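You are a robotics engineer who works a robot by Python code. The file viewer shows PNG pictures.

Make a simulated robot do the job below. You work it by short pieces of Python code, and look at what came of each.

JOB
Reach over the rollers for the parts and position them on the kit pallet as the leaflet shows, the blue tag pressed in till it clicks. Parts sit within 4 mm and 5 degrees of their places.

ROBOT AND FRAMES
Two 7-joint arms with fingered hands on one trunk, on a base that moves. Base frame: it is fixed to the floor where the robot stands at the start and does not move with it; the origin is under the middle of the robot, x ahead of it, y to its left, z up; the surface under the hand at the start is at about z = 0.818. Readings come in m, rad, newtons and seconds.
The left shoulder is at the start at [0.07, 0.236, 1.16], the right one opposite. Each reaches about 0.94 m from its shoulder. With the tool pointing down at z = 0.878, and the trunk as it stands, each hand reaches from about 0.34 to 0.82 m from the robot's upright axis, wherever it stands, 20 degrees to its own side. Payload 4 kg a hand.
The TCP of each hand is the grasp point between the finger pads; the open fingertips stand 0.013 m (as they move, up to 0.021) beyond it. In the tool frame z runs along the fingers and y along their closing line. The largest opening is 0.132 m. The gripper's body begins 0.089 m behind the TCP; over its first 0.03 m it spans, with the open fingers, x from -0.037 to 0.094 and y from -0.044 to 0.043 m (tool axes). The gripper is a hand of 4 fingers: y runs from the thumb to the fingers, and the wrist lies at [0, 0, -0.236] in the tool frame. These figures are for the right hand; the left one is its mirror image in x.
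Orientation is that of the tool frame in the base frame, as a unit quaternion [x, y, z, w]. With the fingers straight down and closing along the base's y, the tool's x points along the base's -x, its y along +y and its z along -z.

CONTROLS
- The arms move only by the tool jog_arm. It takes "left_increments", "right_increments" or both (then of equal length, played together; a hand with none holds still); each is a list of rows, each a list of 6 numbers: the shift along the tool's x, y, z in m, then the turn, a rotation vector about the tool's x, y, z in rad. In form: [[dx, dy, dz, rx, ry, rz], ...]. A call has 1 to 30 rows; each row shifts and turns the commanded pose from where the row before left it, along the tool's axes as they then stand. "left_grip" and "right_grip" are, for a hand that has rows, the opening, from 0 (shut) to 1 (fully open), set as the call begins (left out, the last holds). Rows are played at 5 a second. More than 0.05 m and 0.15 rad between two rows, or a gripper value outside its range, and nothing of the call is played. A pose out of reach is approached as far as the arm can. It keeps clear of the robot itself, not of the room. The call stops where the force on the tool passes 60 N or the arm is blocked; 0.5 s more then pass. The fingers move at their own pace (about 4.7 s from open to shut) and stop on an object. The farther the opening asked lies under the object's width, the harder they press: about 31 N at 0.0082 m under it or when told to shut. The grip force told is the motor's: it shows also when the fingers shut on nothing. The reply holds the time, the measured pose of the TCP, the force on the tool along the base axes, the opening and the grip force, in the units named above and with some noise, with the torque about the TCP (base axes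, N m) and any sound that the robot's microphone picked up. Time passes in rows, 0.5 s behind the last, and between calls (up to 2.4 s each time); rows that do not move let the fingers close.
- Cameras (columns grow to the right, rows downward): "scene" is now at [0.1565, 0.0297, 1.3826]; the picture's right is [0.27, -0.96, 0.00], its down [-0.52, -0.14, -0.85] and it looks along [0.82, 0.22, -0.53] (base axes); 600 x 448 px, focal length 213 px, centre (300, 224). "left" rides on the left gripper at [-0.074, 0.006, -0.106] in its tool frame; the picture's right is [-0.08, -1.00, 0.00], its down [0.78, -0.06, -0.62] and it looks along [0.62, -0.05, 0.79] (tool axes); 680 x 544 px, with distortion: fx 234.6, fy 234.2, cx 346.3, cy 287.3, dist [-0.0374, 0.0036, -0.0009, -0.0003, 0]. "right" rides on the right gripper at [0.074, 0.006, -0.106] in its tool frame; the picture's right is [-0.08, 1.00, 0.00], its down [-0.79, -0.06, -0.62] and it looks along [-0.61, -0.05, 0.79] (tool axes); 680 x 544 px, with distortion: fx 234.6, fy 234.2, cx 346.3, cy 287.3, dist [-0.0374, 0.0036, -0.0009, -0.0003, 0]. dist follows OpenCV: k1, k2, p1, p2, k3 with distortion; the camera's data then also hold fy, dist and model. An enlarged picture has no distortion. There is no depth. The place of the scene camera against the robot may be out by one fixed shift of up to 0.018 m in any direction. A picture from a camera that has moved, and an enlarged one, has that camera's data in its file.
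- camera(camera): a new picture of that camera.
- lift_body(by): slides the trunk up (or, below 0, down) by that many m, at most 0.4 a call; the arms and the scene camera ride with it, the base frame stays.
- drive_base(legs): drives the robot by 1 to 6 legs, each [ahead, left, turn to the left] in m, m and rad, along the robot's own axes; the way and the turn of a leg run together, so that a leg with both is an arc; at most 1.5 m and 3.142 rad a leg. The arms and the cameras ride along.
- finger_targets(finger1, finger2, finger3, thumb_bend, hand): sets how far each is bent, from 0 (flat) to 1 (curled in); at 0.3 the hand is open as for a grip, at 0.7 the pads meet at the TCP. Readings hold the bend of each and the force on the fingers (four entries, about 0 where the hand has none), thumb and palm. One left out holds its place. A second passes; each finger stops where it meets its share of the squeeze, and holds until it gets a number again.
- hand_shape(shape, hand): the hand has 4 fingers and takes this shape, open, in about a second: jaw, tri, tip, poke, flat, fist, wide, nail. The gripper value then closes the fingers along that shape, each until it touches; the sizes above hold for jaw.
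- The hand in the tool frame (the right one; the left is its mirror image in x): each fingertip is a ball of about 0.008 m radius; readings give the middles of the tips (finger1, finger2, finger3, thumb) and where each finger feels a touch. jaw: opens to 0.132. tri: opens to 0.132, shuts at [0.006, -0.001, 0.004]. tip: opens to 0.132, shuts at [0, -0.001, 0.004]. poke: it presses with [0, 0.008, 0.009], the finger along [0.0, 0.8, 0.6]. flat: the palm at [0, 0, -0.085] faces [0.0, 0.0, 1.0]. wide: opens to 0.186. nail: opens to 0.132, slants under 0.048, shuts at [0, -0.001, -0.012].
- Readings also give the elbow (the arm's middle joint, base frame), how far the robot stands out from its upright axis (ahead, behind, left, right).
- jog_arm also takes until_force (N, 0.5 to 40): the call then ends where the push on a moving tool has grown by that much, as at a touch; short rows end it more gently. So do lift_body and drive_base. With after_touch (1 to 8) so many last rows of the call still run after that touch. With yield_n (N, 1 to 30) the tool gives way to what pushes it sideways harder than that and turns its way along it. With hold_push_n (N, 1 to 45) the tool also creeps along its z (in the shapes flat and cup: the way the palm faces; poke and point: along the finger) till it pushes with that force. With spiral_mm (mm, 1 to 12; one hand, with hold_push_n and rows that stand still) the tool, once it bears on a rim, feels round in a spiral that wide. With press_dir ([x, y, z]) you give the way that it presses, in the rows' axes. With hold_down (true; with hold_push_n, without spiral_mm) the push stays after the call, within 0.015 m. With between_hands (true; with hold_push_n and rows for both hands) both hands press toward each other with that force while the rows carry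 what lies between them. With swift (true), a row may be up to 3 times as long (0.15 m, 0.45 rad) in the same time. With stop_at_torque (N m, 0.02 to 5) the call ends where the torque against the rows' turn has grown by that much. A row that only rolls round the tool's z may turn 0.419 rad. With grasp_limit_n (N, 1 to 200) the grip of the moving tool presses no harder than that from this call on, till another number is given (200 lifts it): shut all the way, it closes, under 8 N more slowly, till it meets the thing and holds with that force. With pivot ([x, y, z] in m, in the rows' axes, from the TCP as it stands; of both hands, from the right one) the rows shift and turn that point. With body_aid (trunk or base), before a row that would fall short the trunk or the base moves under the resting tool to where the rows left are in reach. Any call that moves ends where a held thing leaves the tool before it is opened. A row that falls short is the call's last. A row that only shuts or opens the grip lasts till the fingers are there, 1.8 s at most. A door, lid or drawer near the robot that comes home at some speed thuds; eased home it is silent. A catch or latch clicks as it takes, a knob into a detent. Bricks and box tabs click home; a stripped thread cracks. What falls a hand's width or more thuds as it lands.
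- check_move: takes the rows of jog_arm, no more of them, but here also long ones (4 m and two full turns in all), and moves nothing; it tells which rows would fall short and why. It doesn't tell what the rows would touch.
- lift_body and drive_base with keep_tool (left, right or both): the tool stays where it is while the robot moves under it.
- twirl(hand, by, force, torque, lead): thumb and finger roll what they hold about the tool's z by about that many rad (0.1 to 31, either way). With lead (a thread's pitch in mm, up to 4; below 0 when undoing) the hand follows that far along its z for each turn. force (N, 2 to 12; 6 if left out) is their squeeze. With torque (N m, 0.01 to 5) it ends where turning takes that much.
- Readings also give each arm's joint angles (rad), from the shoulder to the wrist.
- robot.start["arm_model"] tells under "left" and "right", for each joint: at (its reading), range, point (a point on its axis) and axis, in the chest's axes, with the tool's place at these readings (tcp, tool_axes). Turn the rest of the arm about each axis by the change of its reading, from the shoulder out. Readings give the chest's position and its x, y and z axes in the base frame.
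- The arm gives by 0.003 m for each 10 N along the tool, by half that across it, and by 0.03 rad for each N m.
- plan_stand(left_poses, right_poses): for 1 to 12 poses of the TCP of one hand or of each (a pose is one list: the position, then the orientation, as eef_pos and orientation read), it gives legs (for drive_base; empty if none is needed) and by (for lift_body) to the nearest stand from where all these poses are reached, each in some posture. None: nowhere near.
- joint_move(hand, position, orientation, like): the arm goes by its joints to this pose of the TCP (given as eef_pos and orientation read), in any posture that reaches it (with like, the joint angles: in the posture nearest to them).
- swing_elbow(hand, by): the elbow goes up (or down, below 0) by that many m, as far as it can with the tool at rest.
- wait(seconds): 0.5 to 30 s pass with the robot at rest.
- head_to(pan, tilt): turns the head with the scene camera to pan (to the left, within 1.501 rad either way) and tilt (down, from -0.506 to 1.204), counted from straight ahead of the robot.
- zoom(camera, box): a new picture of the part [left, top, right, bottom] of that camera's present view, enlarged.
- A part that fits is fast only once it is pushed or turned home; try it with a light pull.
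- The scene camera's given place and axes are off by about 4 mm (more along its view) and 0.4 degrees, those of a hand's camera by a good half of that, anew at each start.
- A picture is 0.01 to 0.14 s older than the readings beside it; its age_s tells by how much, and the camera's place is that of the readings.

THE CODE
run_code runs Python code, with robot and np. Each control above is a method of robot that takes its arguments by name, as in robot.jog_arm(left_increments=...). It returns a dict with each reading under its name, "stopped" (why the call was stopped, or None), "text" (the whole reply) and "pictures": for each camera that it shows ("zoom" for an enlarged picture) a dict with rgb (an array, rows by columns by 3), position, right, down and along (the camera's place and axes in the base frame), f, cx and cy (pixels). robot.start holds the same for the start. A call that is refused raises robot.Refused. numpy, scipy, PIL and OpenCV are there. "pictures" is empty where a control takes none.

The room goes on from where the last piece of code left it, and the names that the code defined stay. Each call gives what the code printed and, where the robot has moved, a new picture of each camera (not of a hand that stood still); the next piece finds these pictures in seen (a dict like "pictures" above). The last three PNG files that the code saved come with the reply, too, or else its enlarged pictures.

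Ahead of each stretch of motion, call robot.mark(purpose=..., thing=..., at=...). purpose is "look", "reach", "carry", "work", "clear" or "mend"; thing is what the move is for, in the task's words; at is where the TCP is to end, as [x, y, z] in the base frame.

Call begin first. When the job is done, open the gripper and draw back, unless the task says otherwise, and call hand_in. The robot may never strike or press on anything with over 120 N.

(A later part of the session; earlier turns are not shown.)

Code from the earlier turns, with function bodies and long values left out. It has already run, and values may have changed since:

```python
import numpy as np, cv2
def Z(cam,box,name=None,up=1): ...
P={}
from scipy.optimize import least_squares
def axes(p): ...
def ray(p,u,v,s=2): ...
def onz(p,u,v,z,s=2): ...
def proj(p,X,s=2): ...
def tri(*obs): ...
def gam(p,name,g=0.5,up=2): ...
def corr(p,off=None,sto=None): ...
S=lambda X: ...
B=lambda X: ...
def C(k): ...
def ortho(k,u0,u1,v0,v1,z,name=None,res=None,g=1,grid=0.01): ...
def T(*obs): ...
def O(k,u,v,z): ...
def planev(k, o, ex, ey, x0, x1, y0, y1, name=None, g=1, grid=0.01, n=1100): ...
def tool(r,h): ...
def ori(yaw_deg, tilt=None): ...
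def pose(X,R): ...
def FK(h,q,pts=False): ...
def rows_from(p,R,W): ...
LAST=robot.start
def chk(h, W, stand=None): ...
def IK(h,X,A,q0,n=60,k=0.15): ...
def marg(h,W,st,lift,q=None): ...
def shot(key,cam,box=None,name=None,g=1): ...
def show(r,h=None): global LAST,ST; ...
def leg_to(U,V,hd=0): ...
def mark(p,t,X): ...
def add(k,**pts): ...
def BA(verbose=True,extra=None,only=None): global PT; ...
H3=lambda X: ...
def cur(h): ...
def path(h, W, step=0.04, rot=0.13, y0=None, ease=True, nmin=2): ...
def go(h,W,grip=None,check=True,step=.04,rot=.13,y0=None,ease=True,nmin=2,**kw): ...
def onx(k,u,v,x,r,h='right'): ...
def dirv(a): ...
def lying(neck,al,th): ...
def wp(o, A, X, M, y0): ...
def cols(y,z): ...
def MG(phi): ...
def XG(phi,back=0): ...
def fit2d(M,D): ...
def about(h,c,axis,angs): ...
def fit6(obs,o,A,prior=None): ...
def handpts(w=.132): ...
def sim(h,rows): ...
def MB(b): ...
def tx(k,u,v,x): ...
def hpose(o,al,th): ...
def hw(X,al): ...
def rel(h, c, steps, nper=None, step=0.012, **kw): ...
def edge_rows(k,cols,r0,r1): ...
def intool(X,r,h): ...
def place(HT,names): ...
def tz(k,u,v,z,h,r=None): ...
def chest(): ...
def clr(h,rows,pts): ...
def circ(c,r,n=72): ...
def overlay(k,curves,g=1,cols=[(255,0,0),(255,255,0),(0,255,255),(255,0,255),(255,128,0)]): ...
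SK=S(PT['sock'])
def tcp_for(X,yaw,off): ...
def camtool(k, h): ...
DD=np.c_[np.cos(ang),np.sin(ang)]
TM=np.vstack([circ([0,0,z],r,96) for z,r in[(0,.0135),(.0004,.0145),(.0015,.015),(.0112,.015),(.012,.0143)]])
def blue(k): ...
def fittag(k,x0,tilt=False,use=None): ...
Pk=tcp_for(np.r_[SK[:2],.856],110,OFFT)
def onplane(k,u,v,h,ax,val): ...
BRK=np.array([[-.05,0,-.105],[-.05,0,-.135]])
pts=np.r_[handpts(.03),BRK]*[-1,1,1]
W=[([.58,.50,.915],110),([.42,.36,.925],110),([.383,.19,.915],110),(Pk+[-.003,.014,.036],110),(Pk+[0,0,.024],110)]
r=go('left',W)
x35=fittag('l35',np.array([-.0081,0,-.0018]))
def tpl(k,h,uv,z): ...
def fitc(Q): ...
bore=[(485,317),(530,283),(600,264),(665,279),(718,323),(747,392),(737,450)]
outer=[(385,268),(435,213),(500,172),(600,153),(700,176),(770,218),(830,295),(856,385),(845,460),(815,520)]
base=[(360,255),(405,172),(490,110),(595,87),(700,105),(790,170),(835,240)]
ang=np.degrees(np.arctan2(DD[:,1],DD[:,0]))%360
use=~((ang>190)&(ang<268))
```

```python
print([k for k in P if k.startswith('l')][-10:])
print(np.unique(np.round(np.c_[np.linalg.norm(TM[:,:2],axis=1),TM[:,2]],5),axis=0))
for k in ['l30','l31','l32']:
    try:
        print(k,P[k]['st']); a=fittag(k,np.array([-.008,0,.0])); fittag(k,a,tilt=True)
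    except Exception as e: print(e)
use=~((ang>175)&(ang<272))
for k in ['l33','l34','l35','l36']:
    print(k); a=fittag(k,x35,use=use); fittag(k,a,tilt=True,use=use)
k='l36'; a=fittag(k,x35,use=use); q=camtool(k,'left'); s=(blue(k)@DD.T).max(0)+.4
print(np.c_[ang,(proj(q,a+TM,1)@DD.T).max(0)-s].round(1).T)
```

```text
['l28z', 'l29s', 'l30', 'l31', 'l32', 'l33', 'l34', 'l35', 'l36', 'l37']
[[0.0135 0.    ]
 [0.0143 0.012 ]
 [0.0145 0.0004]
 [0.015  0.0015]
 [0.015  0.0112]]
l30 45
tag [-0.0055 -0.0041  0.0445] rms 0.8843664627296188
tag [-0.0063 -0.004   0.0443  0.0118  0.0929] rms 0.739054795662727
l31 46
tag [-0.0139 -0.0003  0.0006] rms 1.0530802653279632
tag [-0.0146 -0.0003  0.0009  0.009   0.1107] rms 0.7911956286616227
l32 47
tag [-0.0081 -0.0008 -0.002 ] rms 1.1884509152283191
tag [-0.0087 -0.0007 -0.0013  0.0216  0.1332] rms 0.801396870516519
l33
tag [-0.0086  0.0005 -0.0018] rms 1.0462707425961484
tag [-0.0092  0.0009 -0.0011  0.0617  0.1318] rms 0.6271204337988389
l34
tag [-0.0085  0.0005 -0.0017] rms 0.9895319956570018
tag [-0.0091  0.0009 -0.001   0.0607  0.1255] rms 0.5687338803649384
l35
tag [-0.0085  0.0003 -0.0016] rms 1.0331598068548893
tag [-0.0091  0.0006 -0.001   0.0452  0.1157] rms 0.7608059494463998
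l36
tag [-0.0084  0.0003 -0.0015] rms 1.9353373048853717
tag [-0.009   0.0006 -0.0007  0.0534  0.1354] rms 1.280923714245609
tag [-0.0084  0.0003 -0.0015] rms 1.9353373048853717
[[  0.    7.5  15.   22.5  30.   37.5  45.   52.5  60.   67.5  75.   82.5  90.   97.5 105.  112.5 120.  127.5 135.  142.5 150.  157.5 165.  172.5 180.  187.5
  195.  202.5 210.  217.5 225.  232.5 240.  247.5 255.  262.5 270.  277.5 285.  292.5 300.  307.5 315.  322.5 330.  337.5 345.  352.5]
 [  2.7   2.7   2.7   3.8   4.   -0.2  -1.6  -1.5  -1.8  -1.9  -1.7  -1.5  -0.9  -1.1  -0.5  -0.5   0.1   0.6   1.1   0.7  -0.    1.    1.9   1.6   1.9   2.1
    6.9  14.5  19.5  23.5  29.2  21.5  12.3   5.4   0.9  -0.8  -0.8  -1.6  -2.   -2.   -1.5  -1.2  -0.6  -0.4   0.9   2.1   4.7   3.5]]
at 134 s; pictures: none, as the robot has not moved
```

```python
p,y,R=cur('left')
d=S(R.apply([-.0044,-.0006,0])); d[2]=0; print(d)
r=rel('left',p,[(d+[0,0,-.007],[0,0,0]),(d+[0,0,-.013],[0,0,0])],nper=[1,1])
shot('l38','left',[300,195,410,295],'a.png',1)
a=fittag('l38',x35,use=use)
```

```text
[-0.0009  0.0043  0.    ]
t 134.6 stopped None [('left_touch', [[-0.0177, 0.0077, 0.0029], [-0.0022, 0.0143, 0.0055], None, [-0.0023, -0.0126, 0.0042]]), ("left joints allow a turn about the tool's z of", [3.84, -2.269])]
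  left [0.3944 0.0686 0.8654] yaw 109.95 z [-0.0013 -0.0015 -1.    ] F [-0.3, -0.8, -0.1] M [-0.04, 0.0, -0.01] w 0.022 12.5 [3.0, 6.5, 0.1, 0.0, 9.7, 0.0] q [1.663, 0.087, -1.969, 2.105, -1.185, -0.119, 0.749]
tag [-0.0092  0.0003 -0.0024] rms 9.319637266502959
at 135 s; pictures: scene, left, a.png
```

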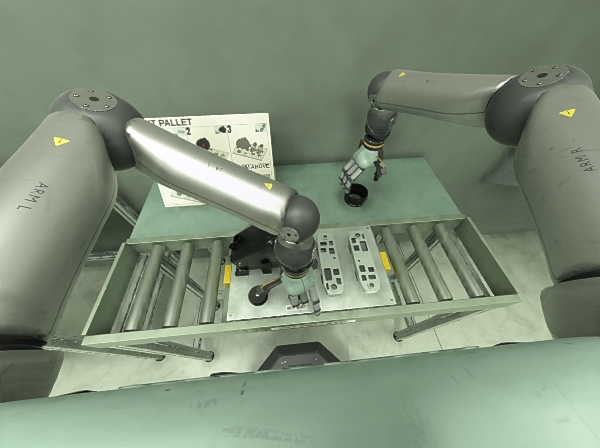

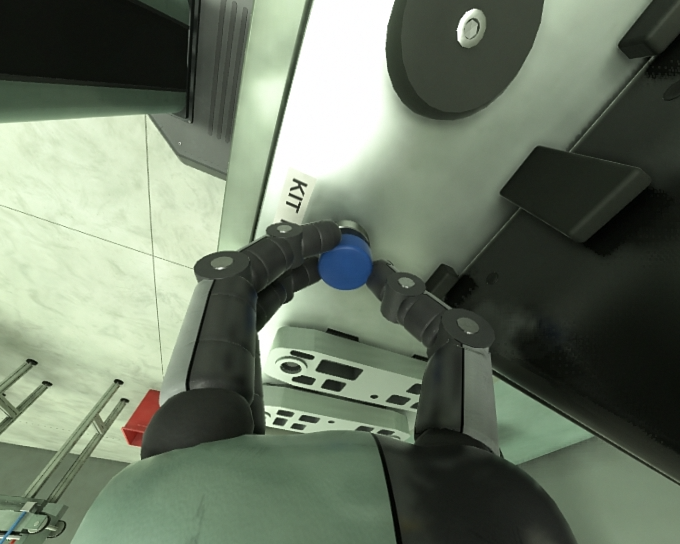

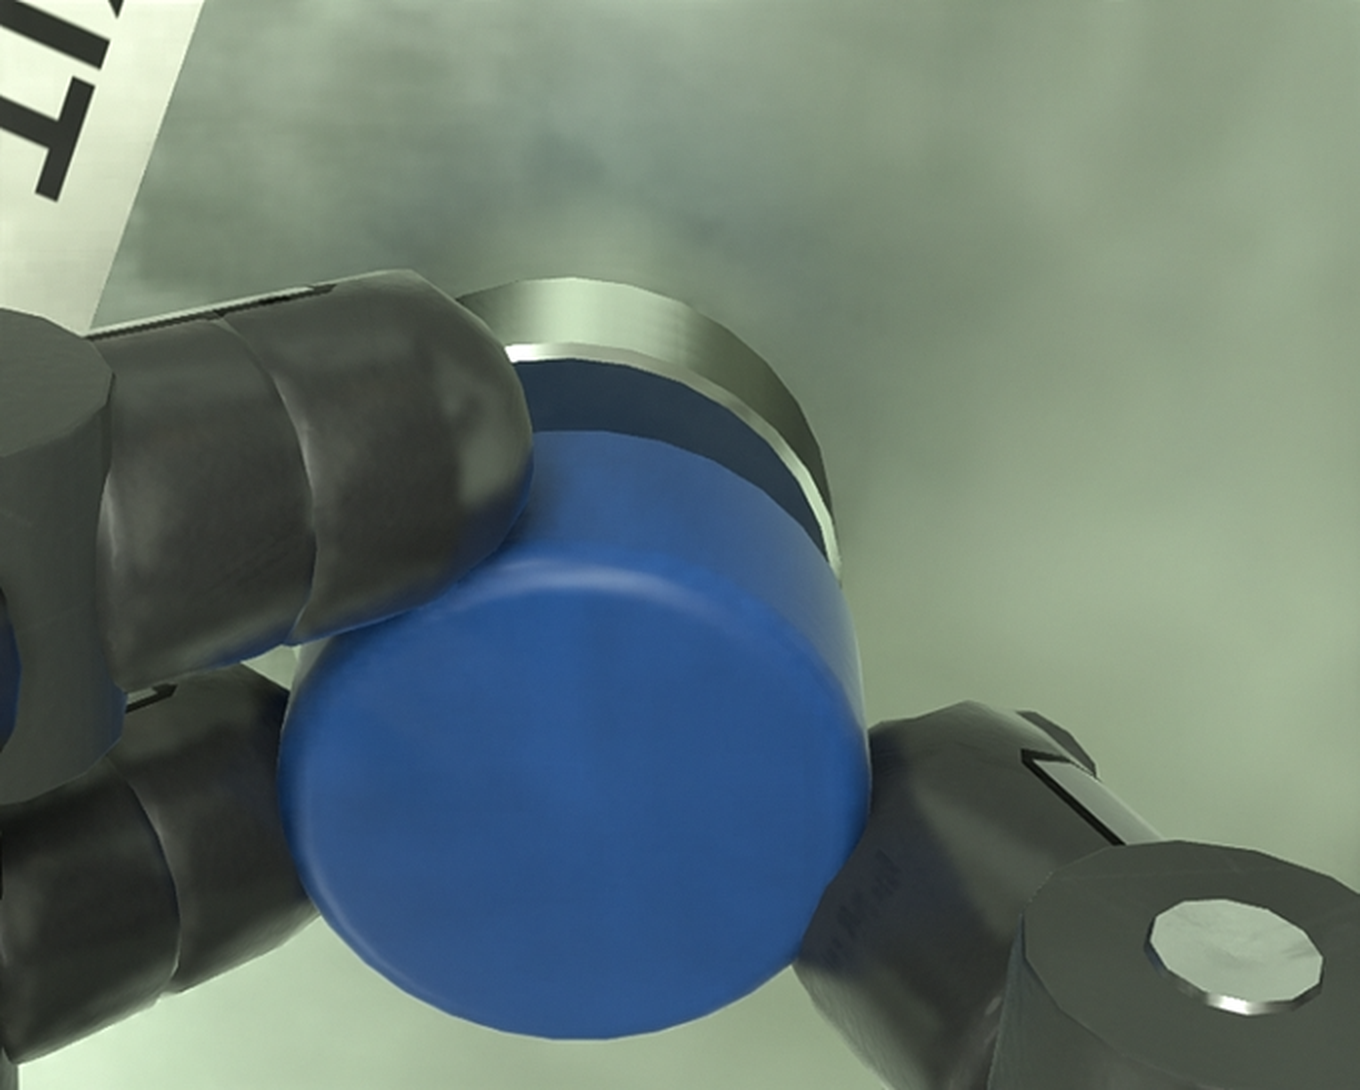

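```python
shot('l39','left',[230,150,480,400],'a.png',1)
o2=[(512,362),(570,358),(660,375),(740,417),(800,485),(828,560)]
b2=[(458,298),(520,282),(580,278),(690,306),(770,365),(822,455)]
def fitr(Q,rad):
    Q=np.array(Q)[:,:2]; r=least_squares(lambda x:np.linalg.norm(Q-x,axis=1)-rad,[-.008,0]); return r.x,r.fun.std()
for z in(.021,.022,.023):
    print(z,fitr([tpl('l38','left',u,z) for u in o2],.0152),fitr([tpl('l38','left',u,z+.0102) for u in b2],.0158))
```

```text
0.021 (array([-0.007 ,  0.0009]), np.float64(2.0787081452365743e-05)) (array([-0.0067,  0.0008]), np.float64(1.865232742905293e-05))
0.022 (array([-0.0066,  0.0009]), np.float64(1.8753835100623342e-05)) (array([-0.0063,  0.0007]), np.float64(2.8823905721959582e-05))
0.023 (array([-0.0061,  0.0008]), np.float64(2.6946992860583112e-05)) (array([-0.0059,  0.0006]), np.float64(4.337736206315579e-05))
at 135 s; pictures: a.png
```

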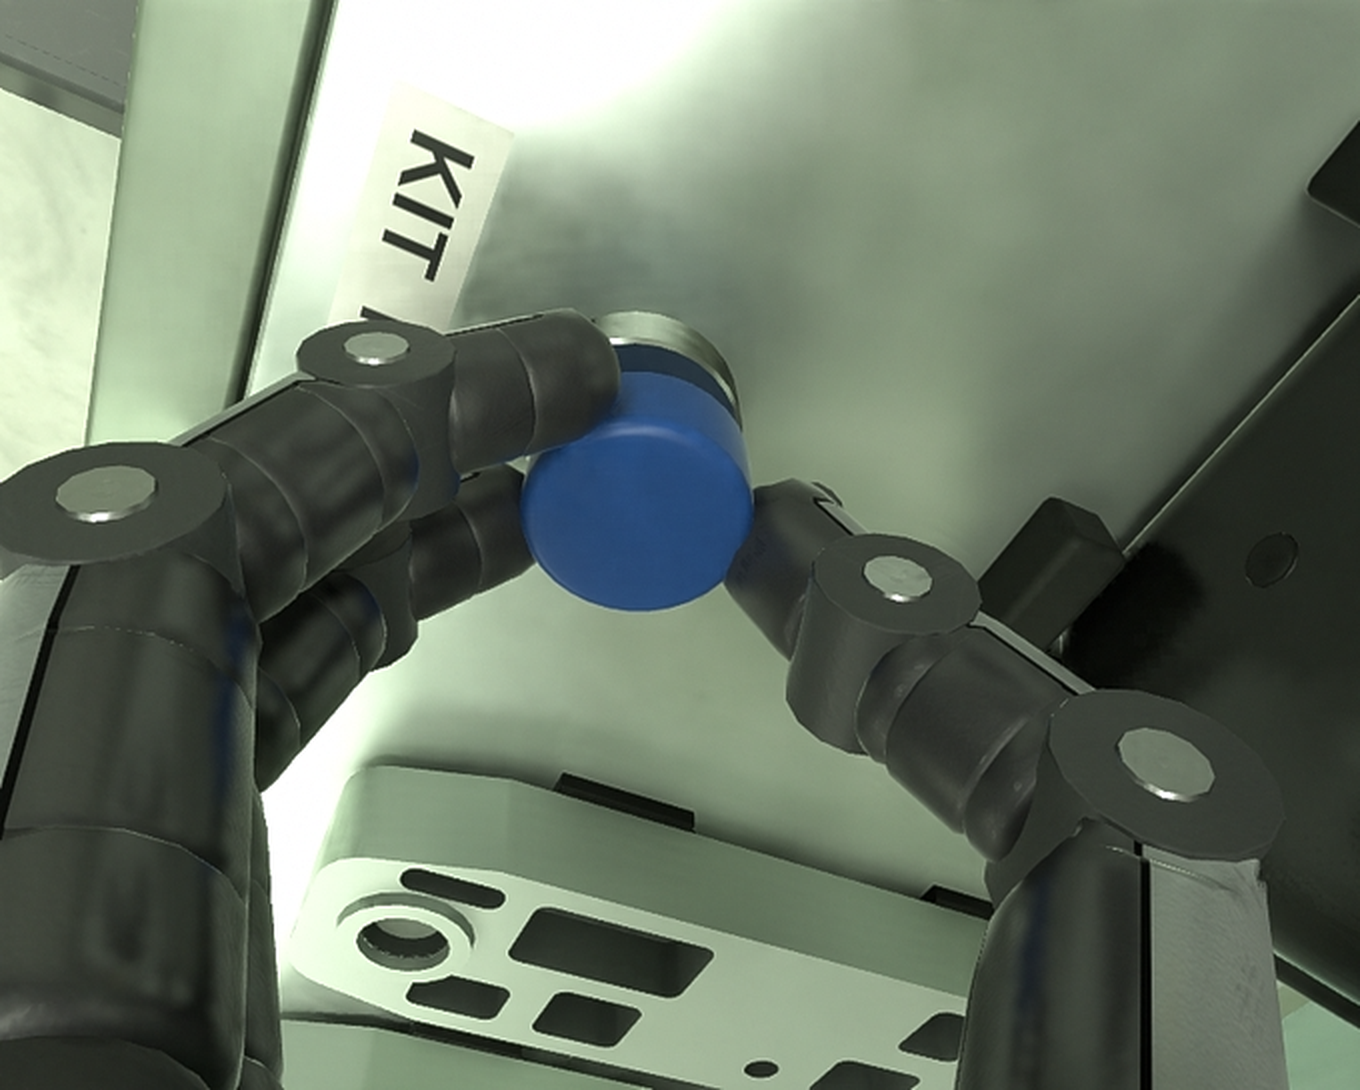

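```python
zt=.8795
F=[('l37',(820,703),.8345,(514,134)),('l37',(730,709),.8345,(411,141)),('l35',(505,736),.8345,(563,773)),('l35',(681,792),.8345,(694,812)),('l35',(290,957),.864,(402,937)),('l35',(1160,343),.8345,(1052,498))]
X0=np.array([tpl(k,'left',u,zt-z) for k,u,z,v in F]); V=np.array([f[3] for f in F])
rr=least_squares(lambda t:(proj(camtool('l39','left'),X0+t)-V).ravel(),np.zeros(3),x_scale=.001); print(rr.x,rr.fun.round(1))
print('socket now',np.array([-.0126,-.0008,.0358])+rr.x)
```

```text
[ 0.0063  0.0016 -0.0134] [ 1.  -0.5  0.7 -0.9  0.6 -0.6 -0.1 -0.6  1.3  4.6 -3.6 -1.2]
socket now [-0.0063  0.0008  0.0224]
at 135 s; pictures: none, as the robot has not moved
```

```python
p,y,R=cur('left')
d=S(R.apply([.0018,.0009,0])); d[2]=0; print(d)
mark('work','blue tag',p+d+[0,0,-.012])
r=rel('left',p,[(d+[0,0,-.0015],[0,0,0]),(d+[0,0,-.0125],[0,0,0])],nper=[1,8],until_force=4)
print(r['text'][:300])
shot('l40','left',[300,195,410,295],'a.png',1)
shot('l41','left',[230,150,480,400],'b.png',1)
```

```text
[-0.0002 -0.002   0.    ]
t 136.8 stopped stopped in row 9 (left hand): the force on the tool changed by as much as was asked; the commanded pose now lies on the row's line, as far along as the tool got [('left_touch', [[-0.018, 0.0086, 0.0033], [-0.0029, 0.014, 0.0051], None, [-0.0024, -0.0129, 0.0034]]), ("left joints allow a turn about the tool's z of", [3.84, -2.269]), ('stopped in row 9 (left hand)', "the force on the tool changed by as much as was asked; the commanded pose now lies on the row's line, as far along as the tool got")]
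  left [0.3935 0.0664 0.8566] yaw 109.95 z [-0.0013 -0.0015 -1.    ] F [-0.2, -0.7, 0.8] M [0.0, 0.0, 0.0] w 0.022 15.3 [3.6, 8.7, 0.0, 0.0, 11.7, 0.0] q [1.644, 0.08, -1.983, 2.087, -1.178, -0.134, 0.738]
time: 136.8
left_eef_pos: [0.3636, 0.1645, 0.8566]
left_orientation: [0.886, -0.464, 0.0, 0.001]
left_ft_force: [-0.2, -0.7, 0.8]
left_wrist_torque: [0.0, 0.0, 0.0]
left_gripper_width: 0.022
left_gripper_force: 15.3
left_shape: tri
left_bend: [0.69, 0.63, 0.27, 0.63]
left_finger forces: [3.6, 8.7, 0
at 137 s; pictures: scene, left, a.png, b.png
```

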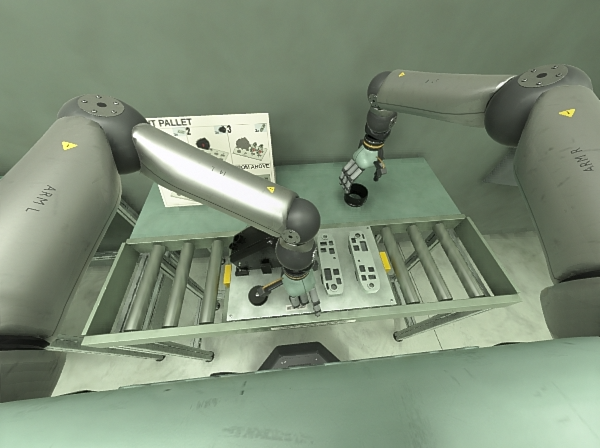

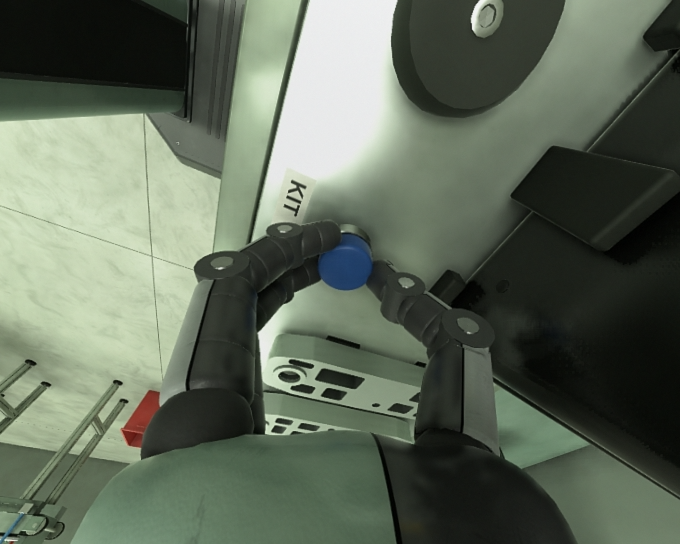

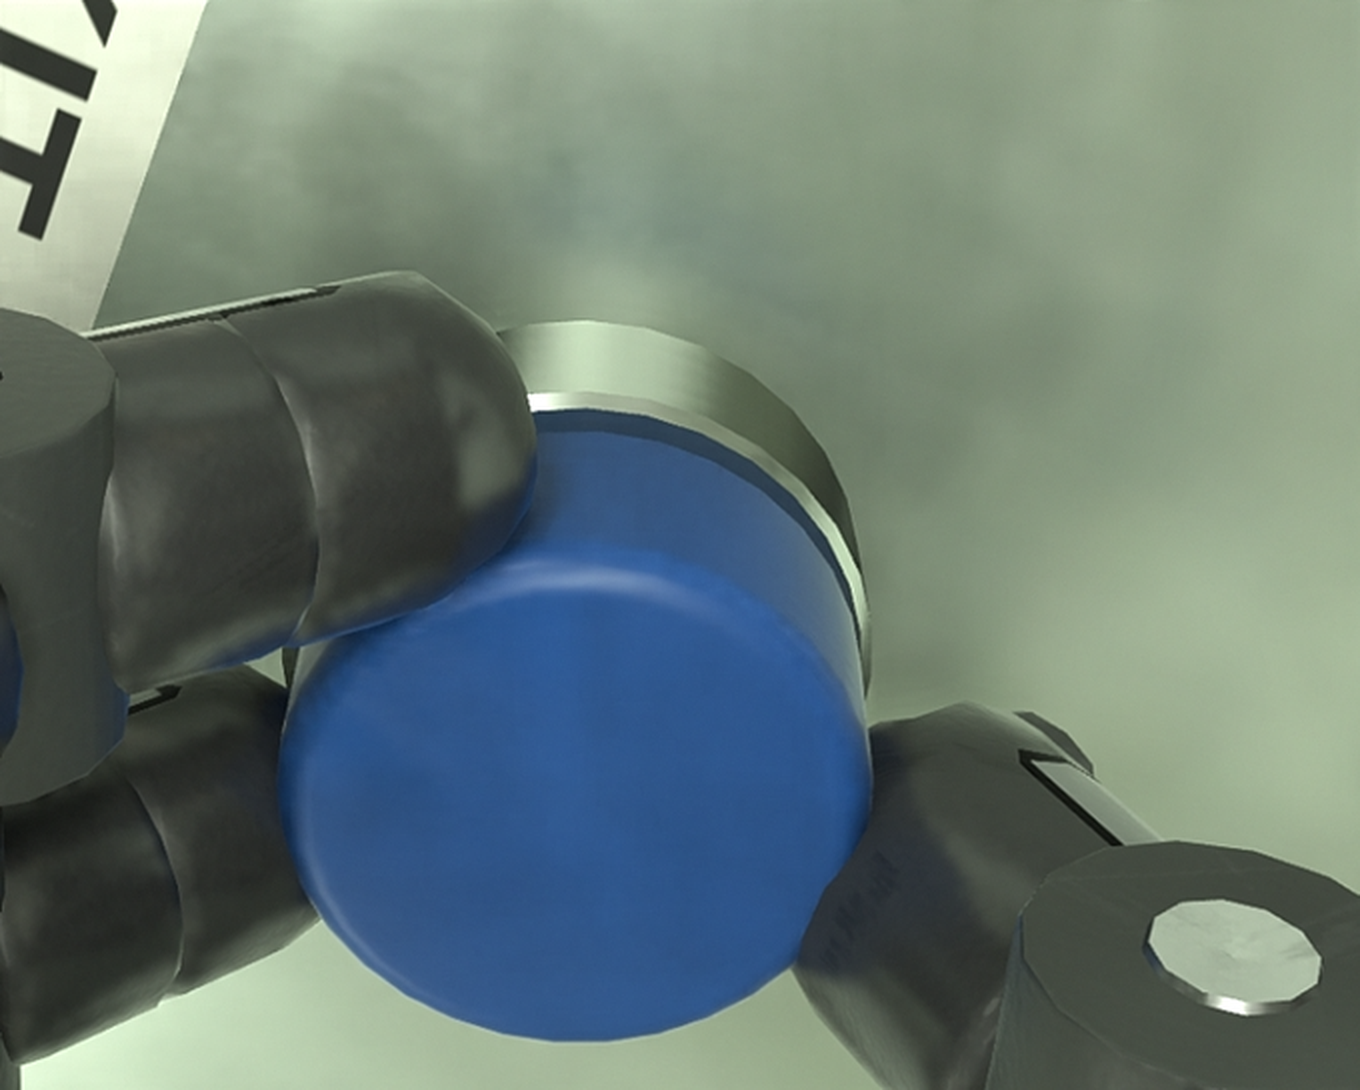

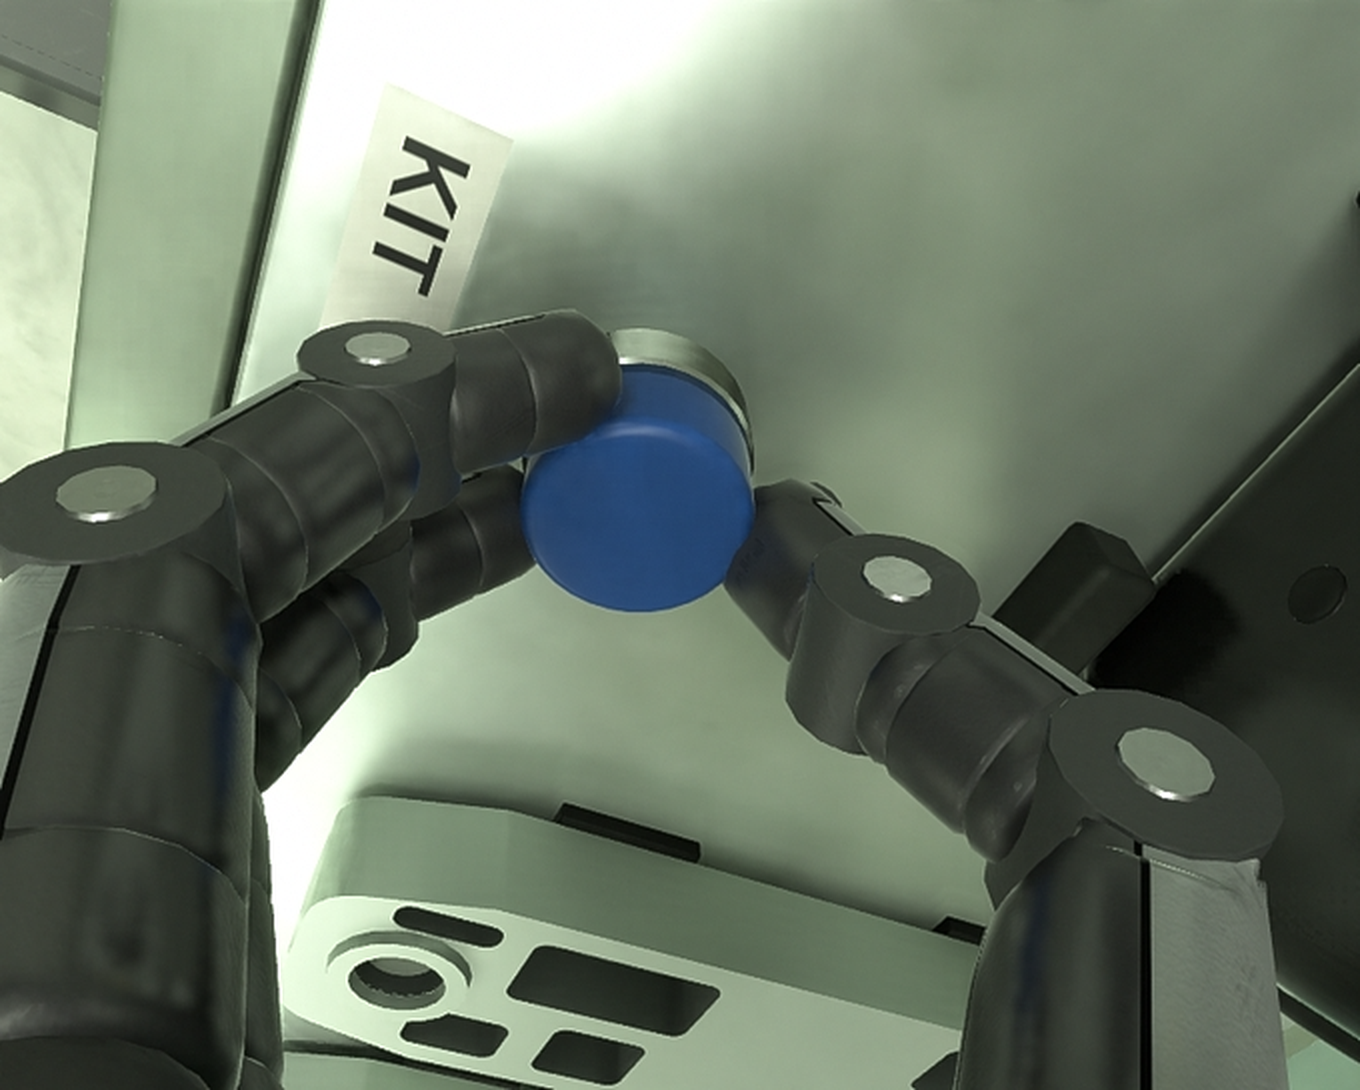

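```python
V=np.array([(513,139),(402,148),(563,803),(699,843),(397,980),(1080,522)])
rr=least_squares(lambda t:(proj(camtool('l41','left'),X0+t)-V).ravel(),np.zeros(3),x_scale=.001); print('socket now',np.array([-.0126,-.0008,.0358])+rr.x)
p,y,R=cur('left')
mark('work','blue tag',p+[0,0,-.003])
r=robot.jog_arm(left_increments=[[0,0,.001,0,0,0]]*8,until_force=22); show(r,'left')
print(r['text'][-400:])
shot('l42','left',[300,195,410,295],'a.png',1)
shot('l43','left',[230,150,480,400],'b.png',1)
```

```text
socket now [-0.0079  0.0001  0.013 ]
t 138.8 stopped None [('left_touch', [[-0.0193, 0.0075, 0.0087], [-0.0023, 0.0135, 0.0051], None, [-0.0017, -0.0136, 0.0025]]), ("left joints allow a turn about the tool's z of", [3.84, -2.269]), ('heard', 'snap')]
  left [0.3931 0.0654 0.8533] yaw 109.95 z [-0.0043  0.0012 -1.    ] F [-1.9, 0.7, 17.8] M [0.1, 0.24, 0.11] w 0.0231 18.0 [27.2, 9.0, 0.0, 0.0, 17.6, 0.0] q [1.637, 0.077, -1.984, 2.077, -1.18, -0.133, 0.735]
ht_elbow: [0.5181, -0.141, 1.3043]
left joints allow a turn about the tool's z of: [3.84, -2.269]
trunk travel left (down, up): [-0.748, 0.192]
robot x, y, heading: [0.0438, 0.0912, 0.262]
stands out: [0.728, 0.288, 0.312, 0.427]
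chest position: [0.0472, 0.0873, 1.2699]
chest axes: [[0.9663, 0.2574, -0.0029], [-0.2574, 0.9663, 0.0008], [0.003, 0.0, 1.0]]
head pan, tilt: [-0.099, 0.949]
heard: snap
at 139 s; pictures: scene, a.png, b.png
```

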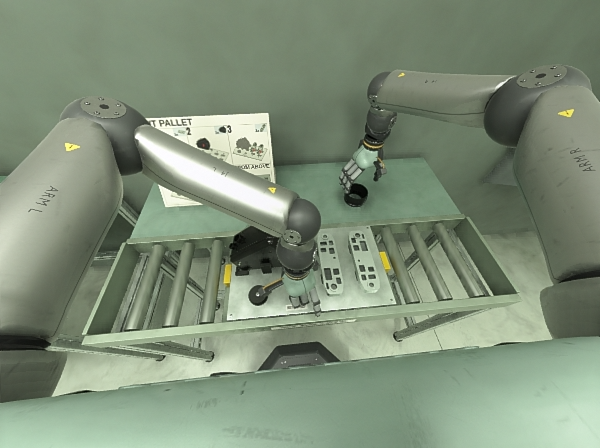

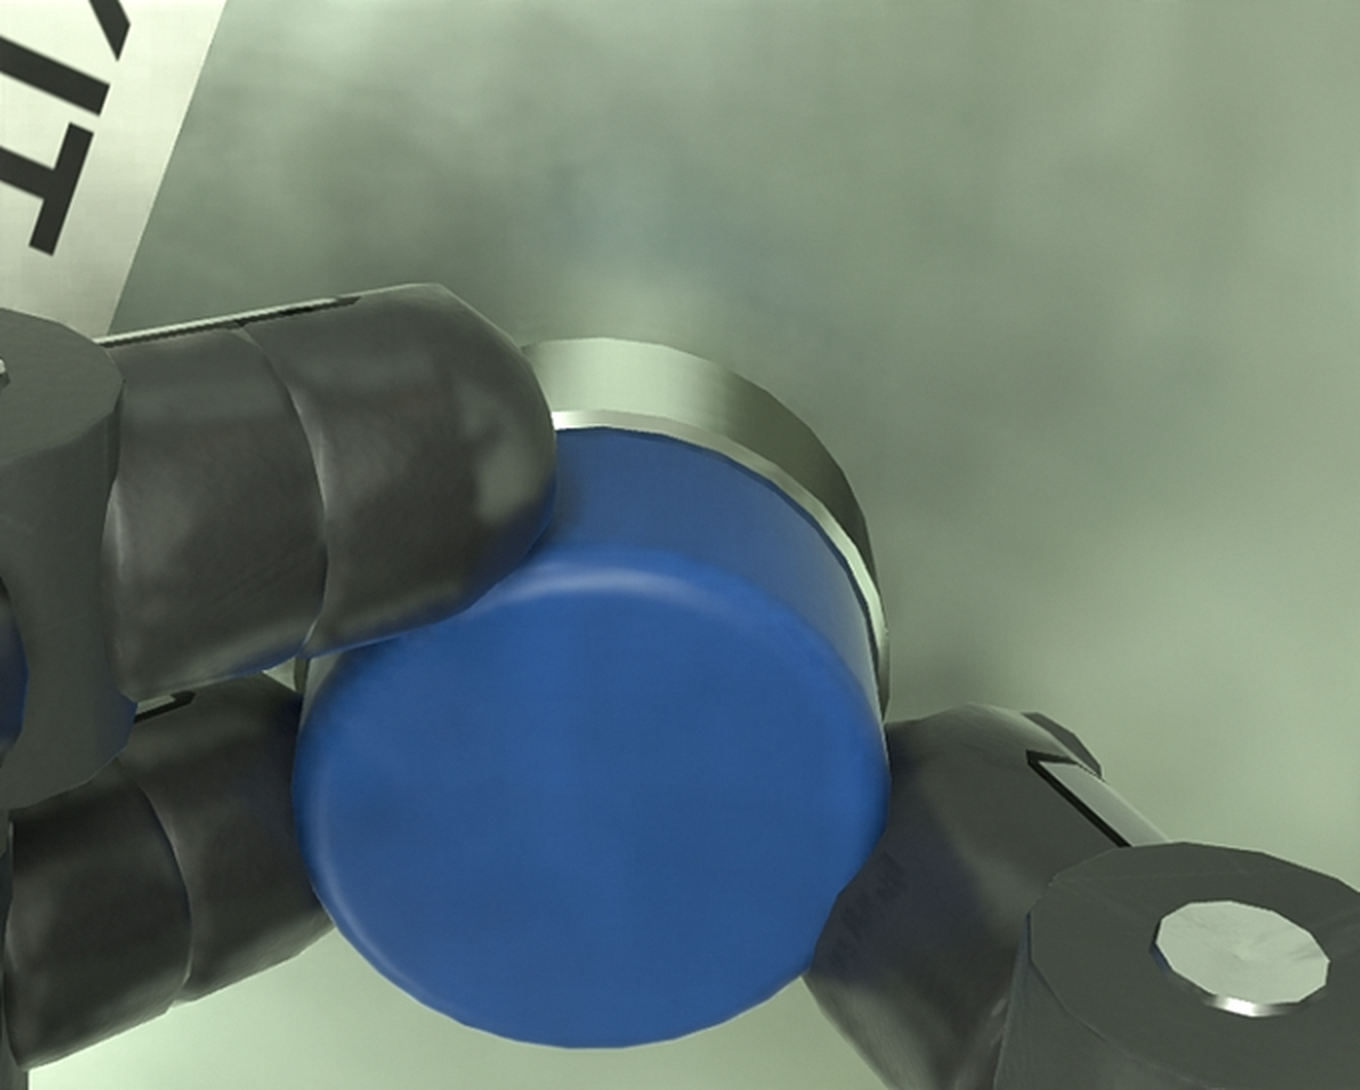

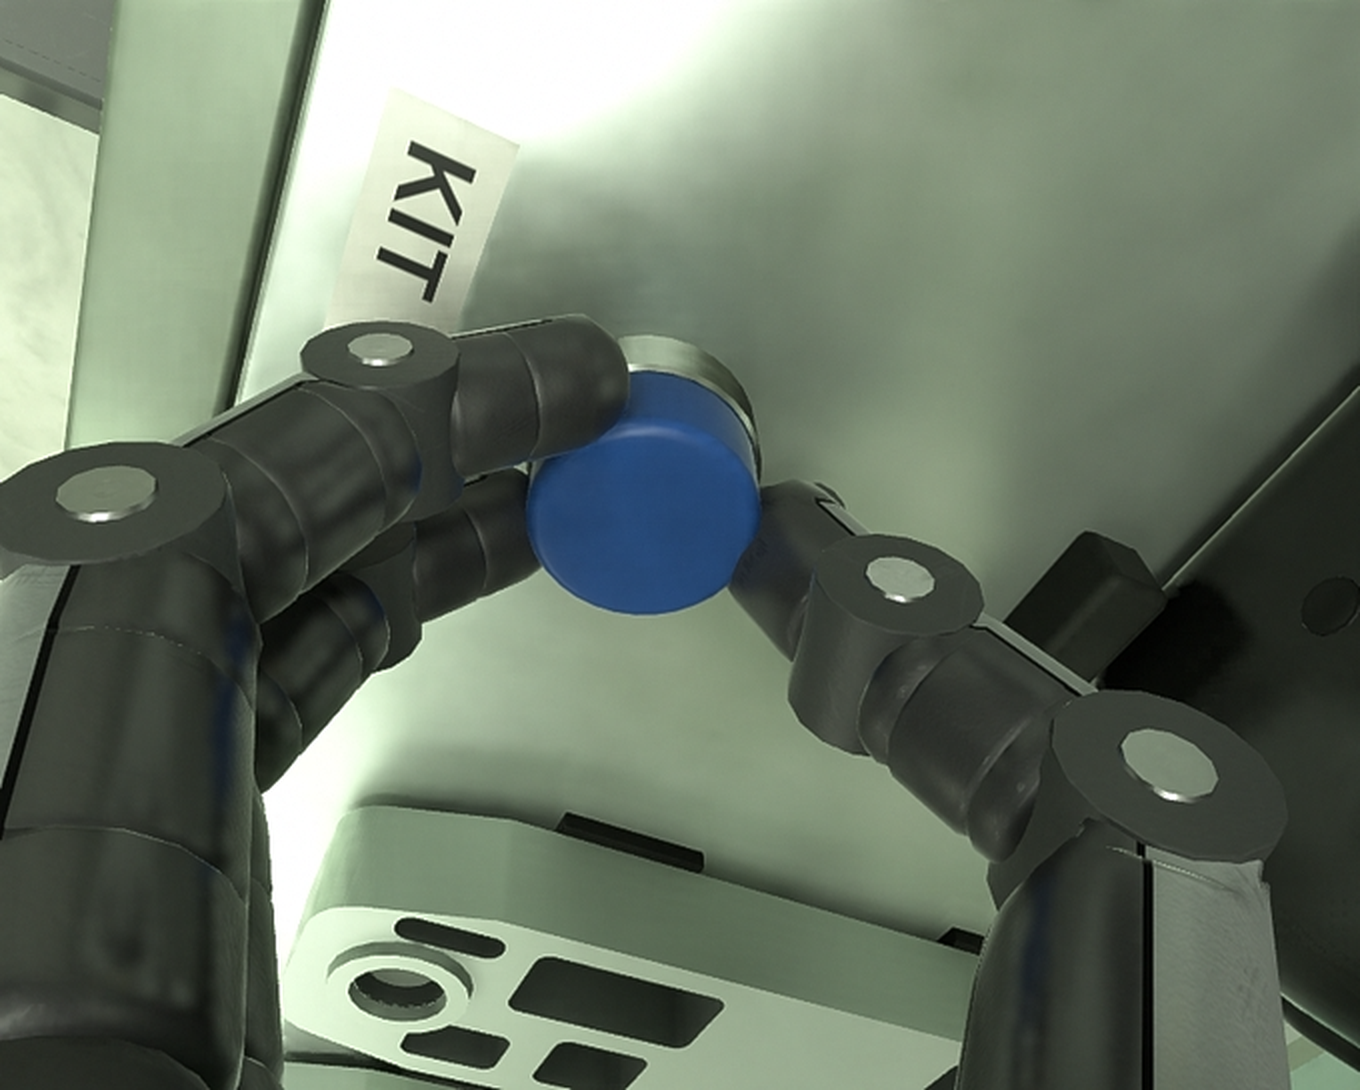

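```python
p,y,R=cur('left')
mark('work','blue tag',p+[0,0,.001])
r=robot.jog_arm(left_increments=[[0,0,-.002,0,0,0],[0,0,-.002,0,0,0],[0,0,-.001,0,0,0],[0,0,-.0008,0,0,0],[0]*6,[0]*6]); show(r,'left')
print(r.get('left_mean force'))
shot('l44','left',[300,195,410,295],'a.png',1)
```

```text
t 140.1 stopped None [('left_mean force', [-1.05, -0.55, 4.69]), ('left_touch', [[-0.0188, 0.0085, 0.0091], [-0.0014, 0.0142, 0.0047], None, [-0.0012, -0.0137, 0.0032]]), ('right_mean force', [-0.5, -0.11, -0.1]), ("left joints allow a turn about the tool's z of", [3.84, -2.269])]
  left [0.3934 0.0657 0.8538] yaw 109.95 z [-0.0028 -0.0001 -1.    ] F [-0.2, -0.5, 4.7] M [0.04, 0.1, 0.07] w 0.0228 18.2 [20.5, 9.3, 0.1, 0.1, 14.3, 0.0] q [1.639, 0.08, -1.983, 2.082, -1.178, -0.136, 0.737]
[-1.05, -0.55, 4.69]
at 140 s; pictures: scene, a.png
```

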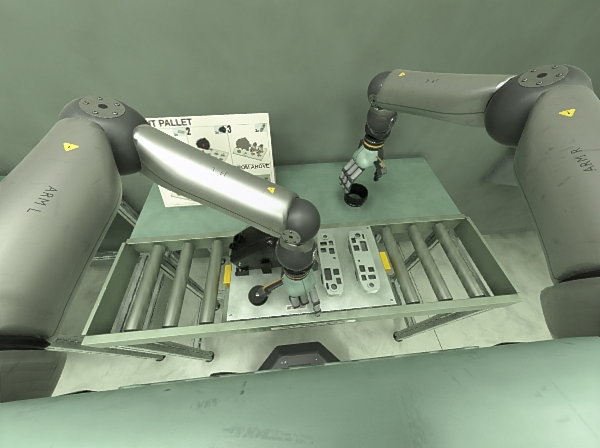

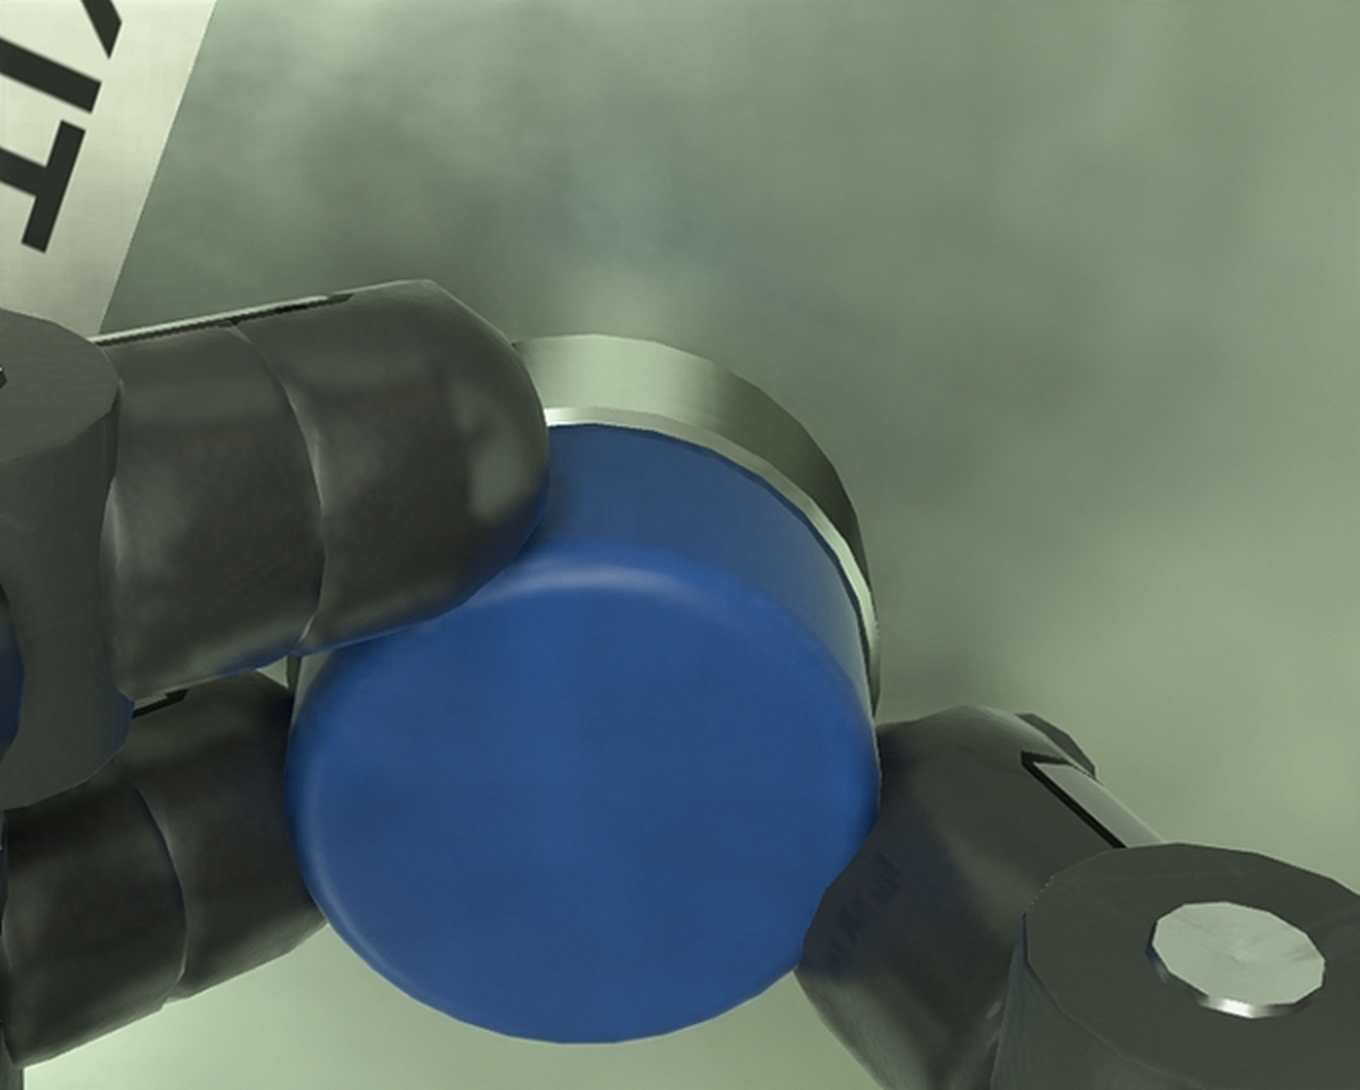

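```python
r=robot.jog_arm(left_increments=[[0,0,-.0018,0,0,0],[0,0,-.0014,0,0,0],[0]*6,[0]*6]); show(r,'left')
print(r.get('left_mean force'))
shot('l45','left',[300,195,410,295],'a.png',1)
```

```text
t 141.3 stopped None [('left_mean force', [-0.33, -1.01, -3.68]), ('left_touch', [[-0.0179, 0.0087, 0.0061], [-0.0021, 0.0137, 0.0057], None, [-0.0027, -0.0135, 0.0029]]), ('right_mean force', [0.13, -0.24, 0.07]), ("left joints allow a turn about the tool's z of", [3.84, -2.269])]
  left [0.3924 0.0673 0.8554] yaw 109.79 z [-0.0028 -0.0001 -1.    ] F [0.8, -0.2, -4.1] M [-0.06, 0.04, 0.02] w 0.022 17.9 [6.8, 8.8, 0.0, 0.1, 13.3, 0.0] q [1.641, 0.082, -1.981, 2.087, -1.18, -0.136, 0.737]
[-0.33, -1.01, -3.68]
at 141 s; pictures: scene, a.png
```

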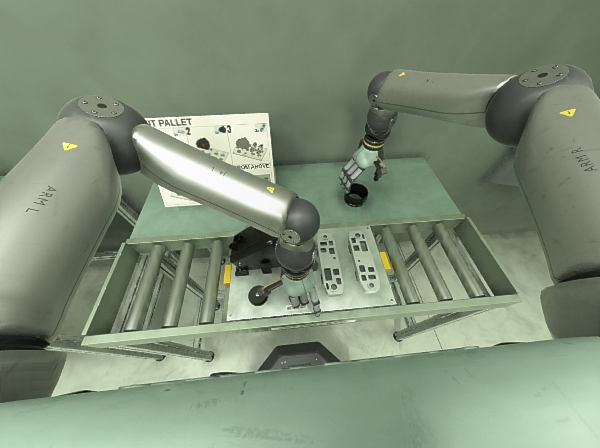

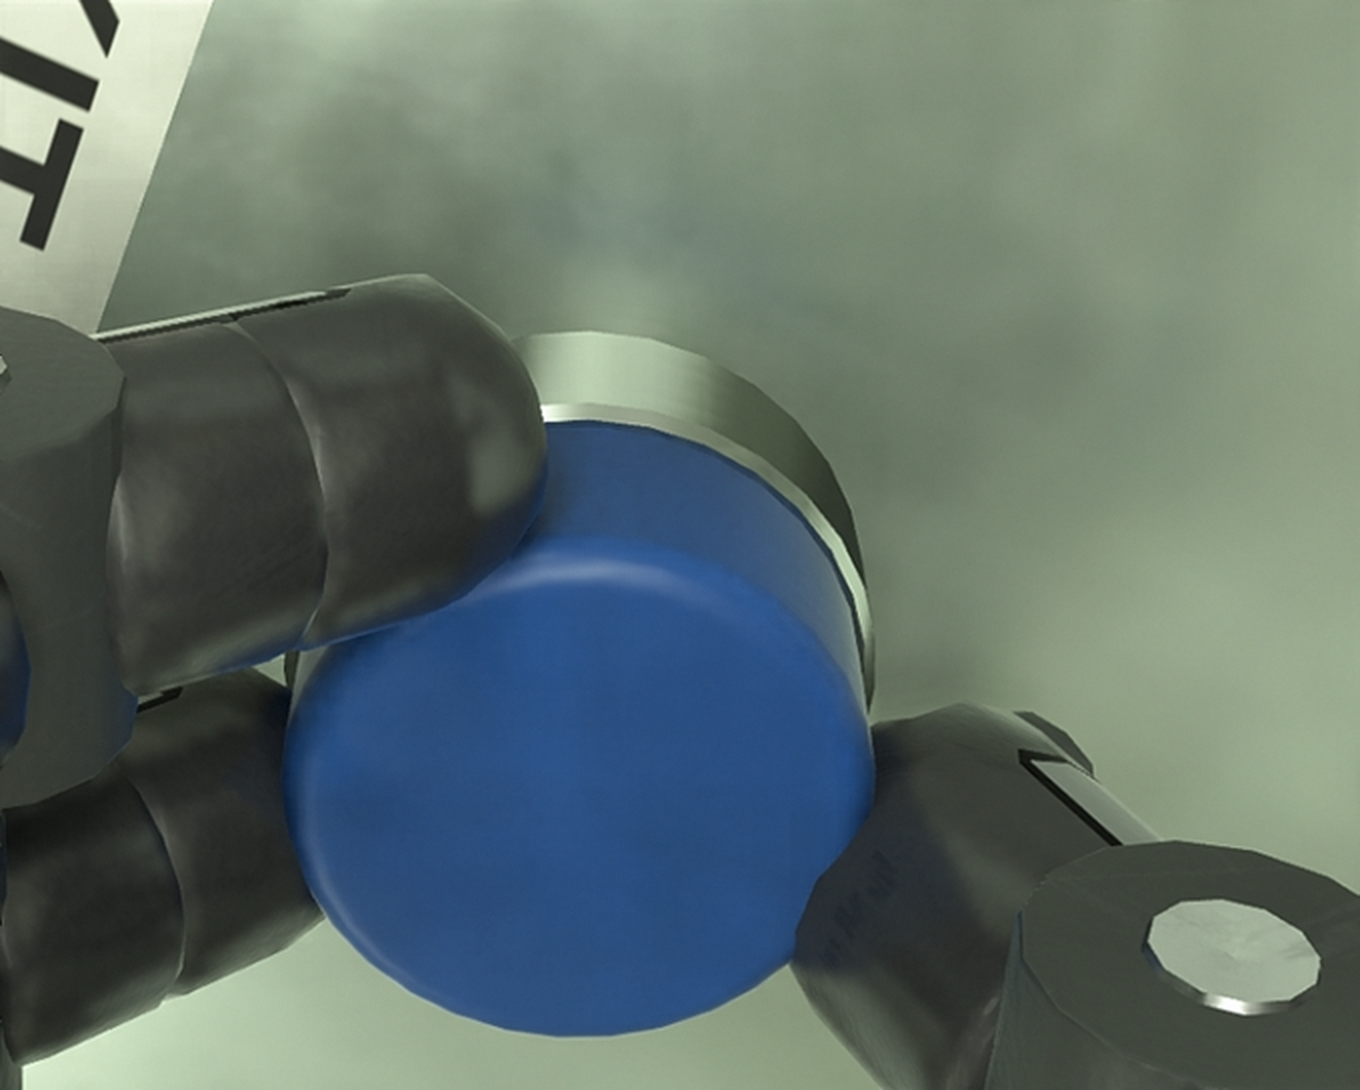

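```python
p,y,R=cur('left')
PARK=np.array([.43,.45,1.0])
mark('clear','blue tag',PARK)
r=robot.jog_arm(left_increments=[[0,0,.0012,0,0,0]]+[[0]*6]*3,left_grip=.05/.132); show(r,'left')
print(r['left_fingertips'])
W=[(p+[-.001,0,.03],110),(p+[-.01,.015,.075],110),([.378,.2,.97],105),([.40,.36,.995],98),(PARK,95)]
print(clr('left',path('left',W),np.r_[handpts(.05),BRK]*[-1,1,1])-.012)
if r['left_gripper_width']>.04 and max(r['left_finger forces'])<.6:
    r=go('left',W)
shot('s_e','scene',[240,262,320,322],'a.png',1)
shot('r_a','right',[200,120,480,350],'b.png',.6)
```

```text
t 142.6 stopped None [('left_mean force', [-0.13, -0.4, -0.26]), ('right_mean force', [0.1, -0.12, -0.08]), ("left joints allow a turn about the tool's z of", [3.84, -2.269])]
  left [0.3927 0.0676 0.8559] yaw 109.79 z [ 0.0015 -0.0014 -1.    ] F [0.2, -0.5, 0.2] M [0.02, 0.01, 0.01] w 0.0484 0.0 [0.0, 0.0, 0.0, 0.0, 0.0, 0.0] q [1.642, 0.082, -1.981, 2.087, -1.182, -0.138, 0.738]
[[-0.0228, 0.0311, 0.0054], [-0.0001, 0.0312, 0.0047], [0.0225, 0.0942, -0.0052], [-0.0002, -0.0327, 0.0028]]
[0.0133 0.0167 0.0236 0.0254 0.0261 0.0464 0.0453 0.0656 0.0927 0.0959 0.1223 0.1475 0.1668 0.1773]
rows 14
left hand would fall short: row 7, 8, 9, 10, 11, 12, 13 (row 7: joint 4, 5 at its end (1 is at the shoulder); short by 0.028 m and 0.017 rad; another posture of the arm reaches the last pose; with body_aid the robot looks for a place from which the rows are in reach)
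Traceback (most recent call last):
  File "code95", line 9, in <module>
    r=go('left',W)
  File "code22", line 23, in go
    assert 'would fall short: row' not in t
           ^^^^^^^^^^^^^^^^^^^^^^^^^^^^^^^^
AssertionError
at 143 s; pictures: scene, left
```

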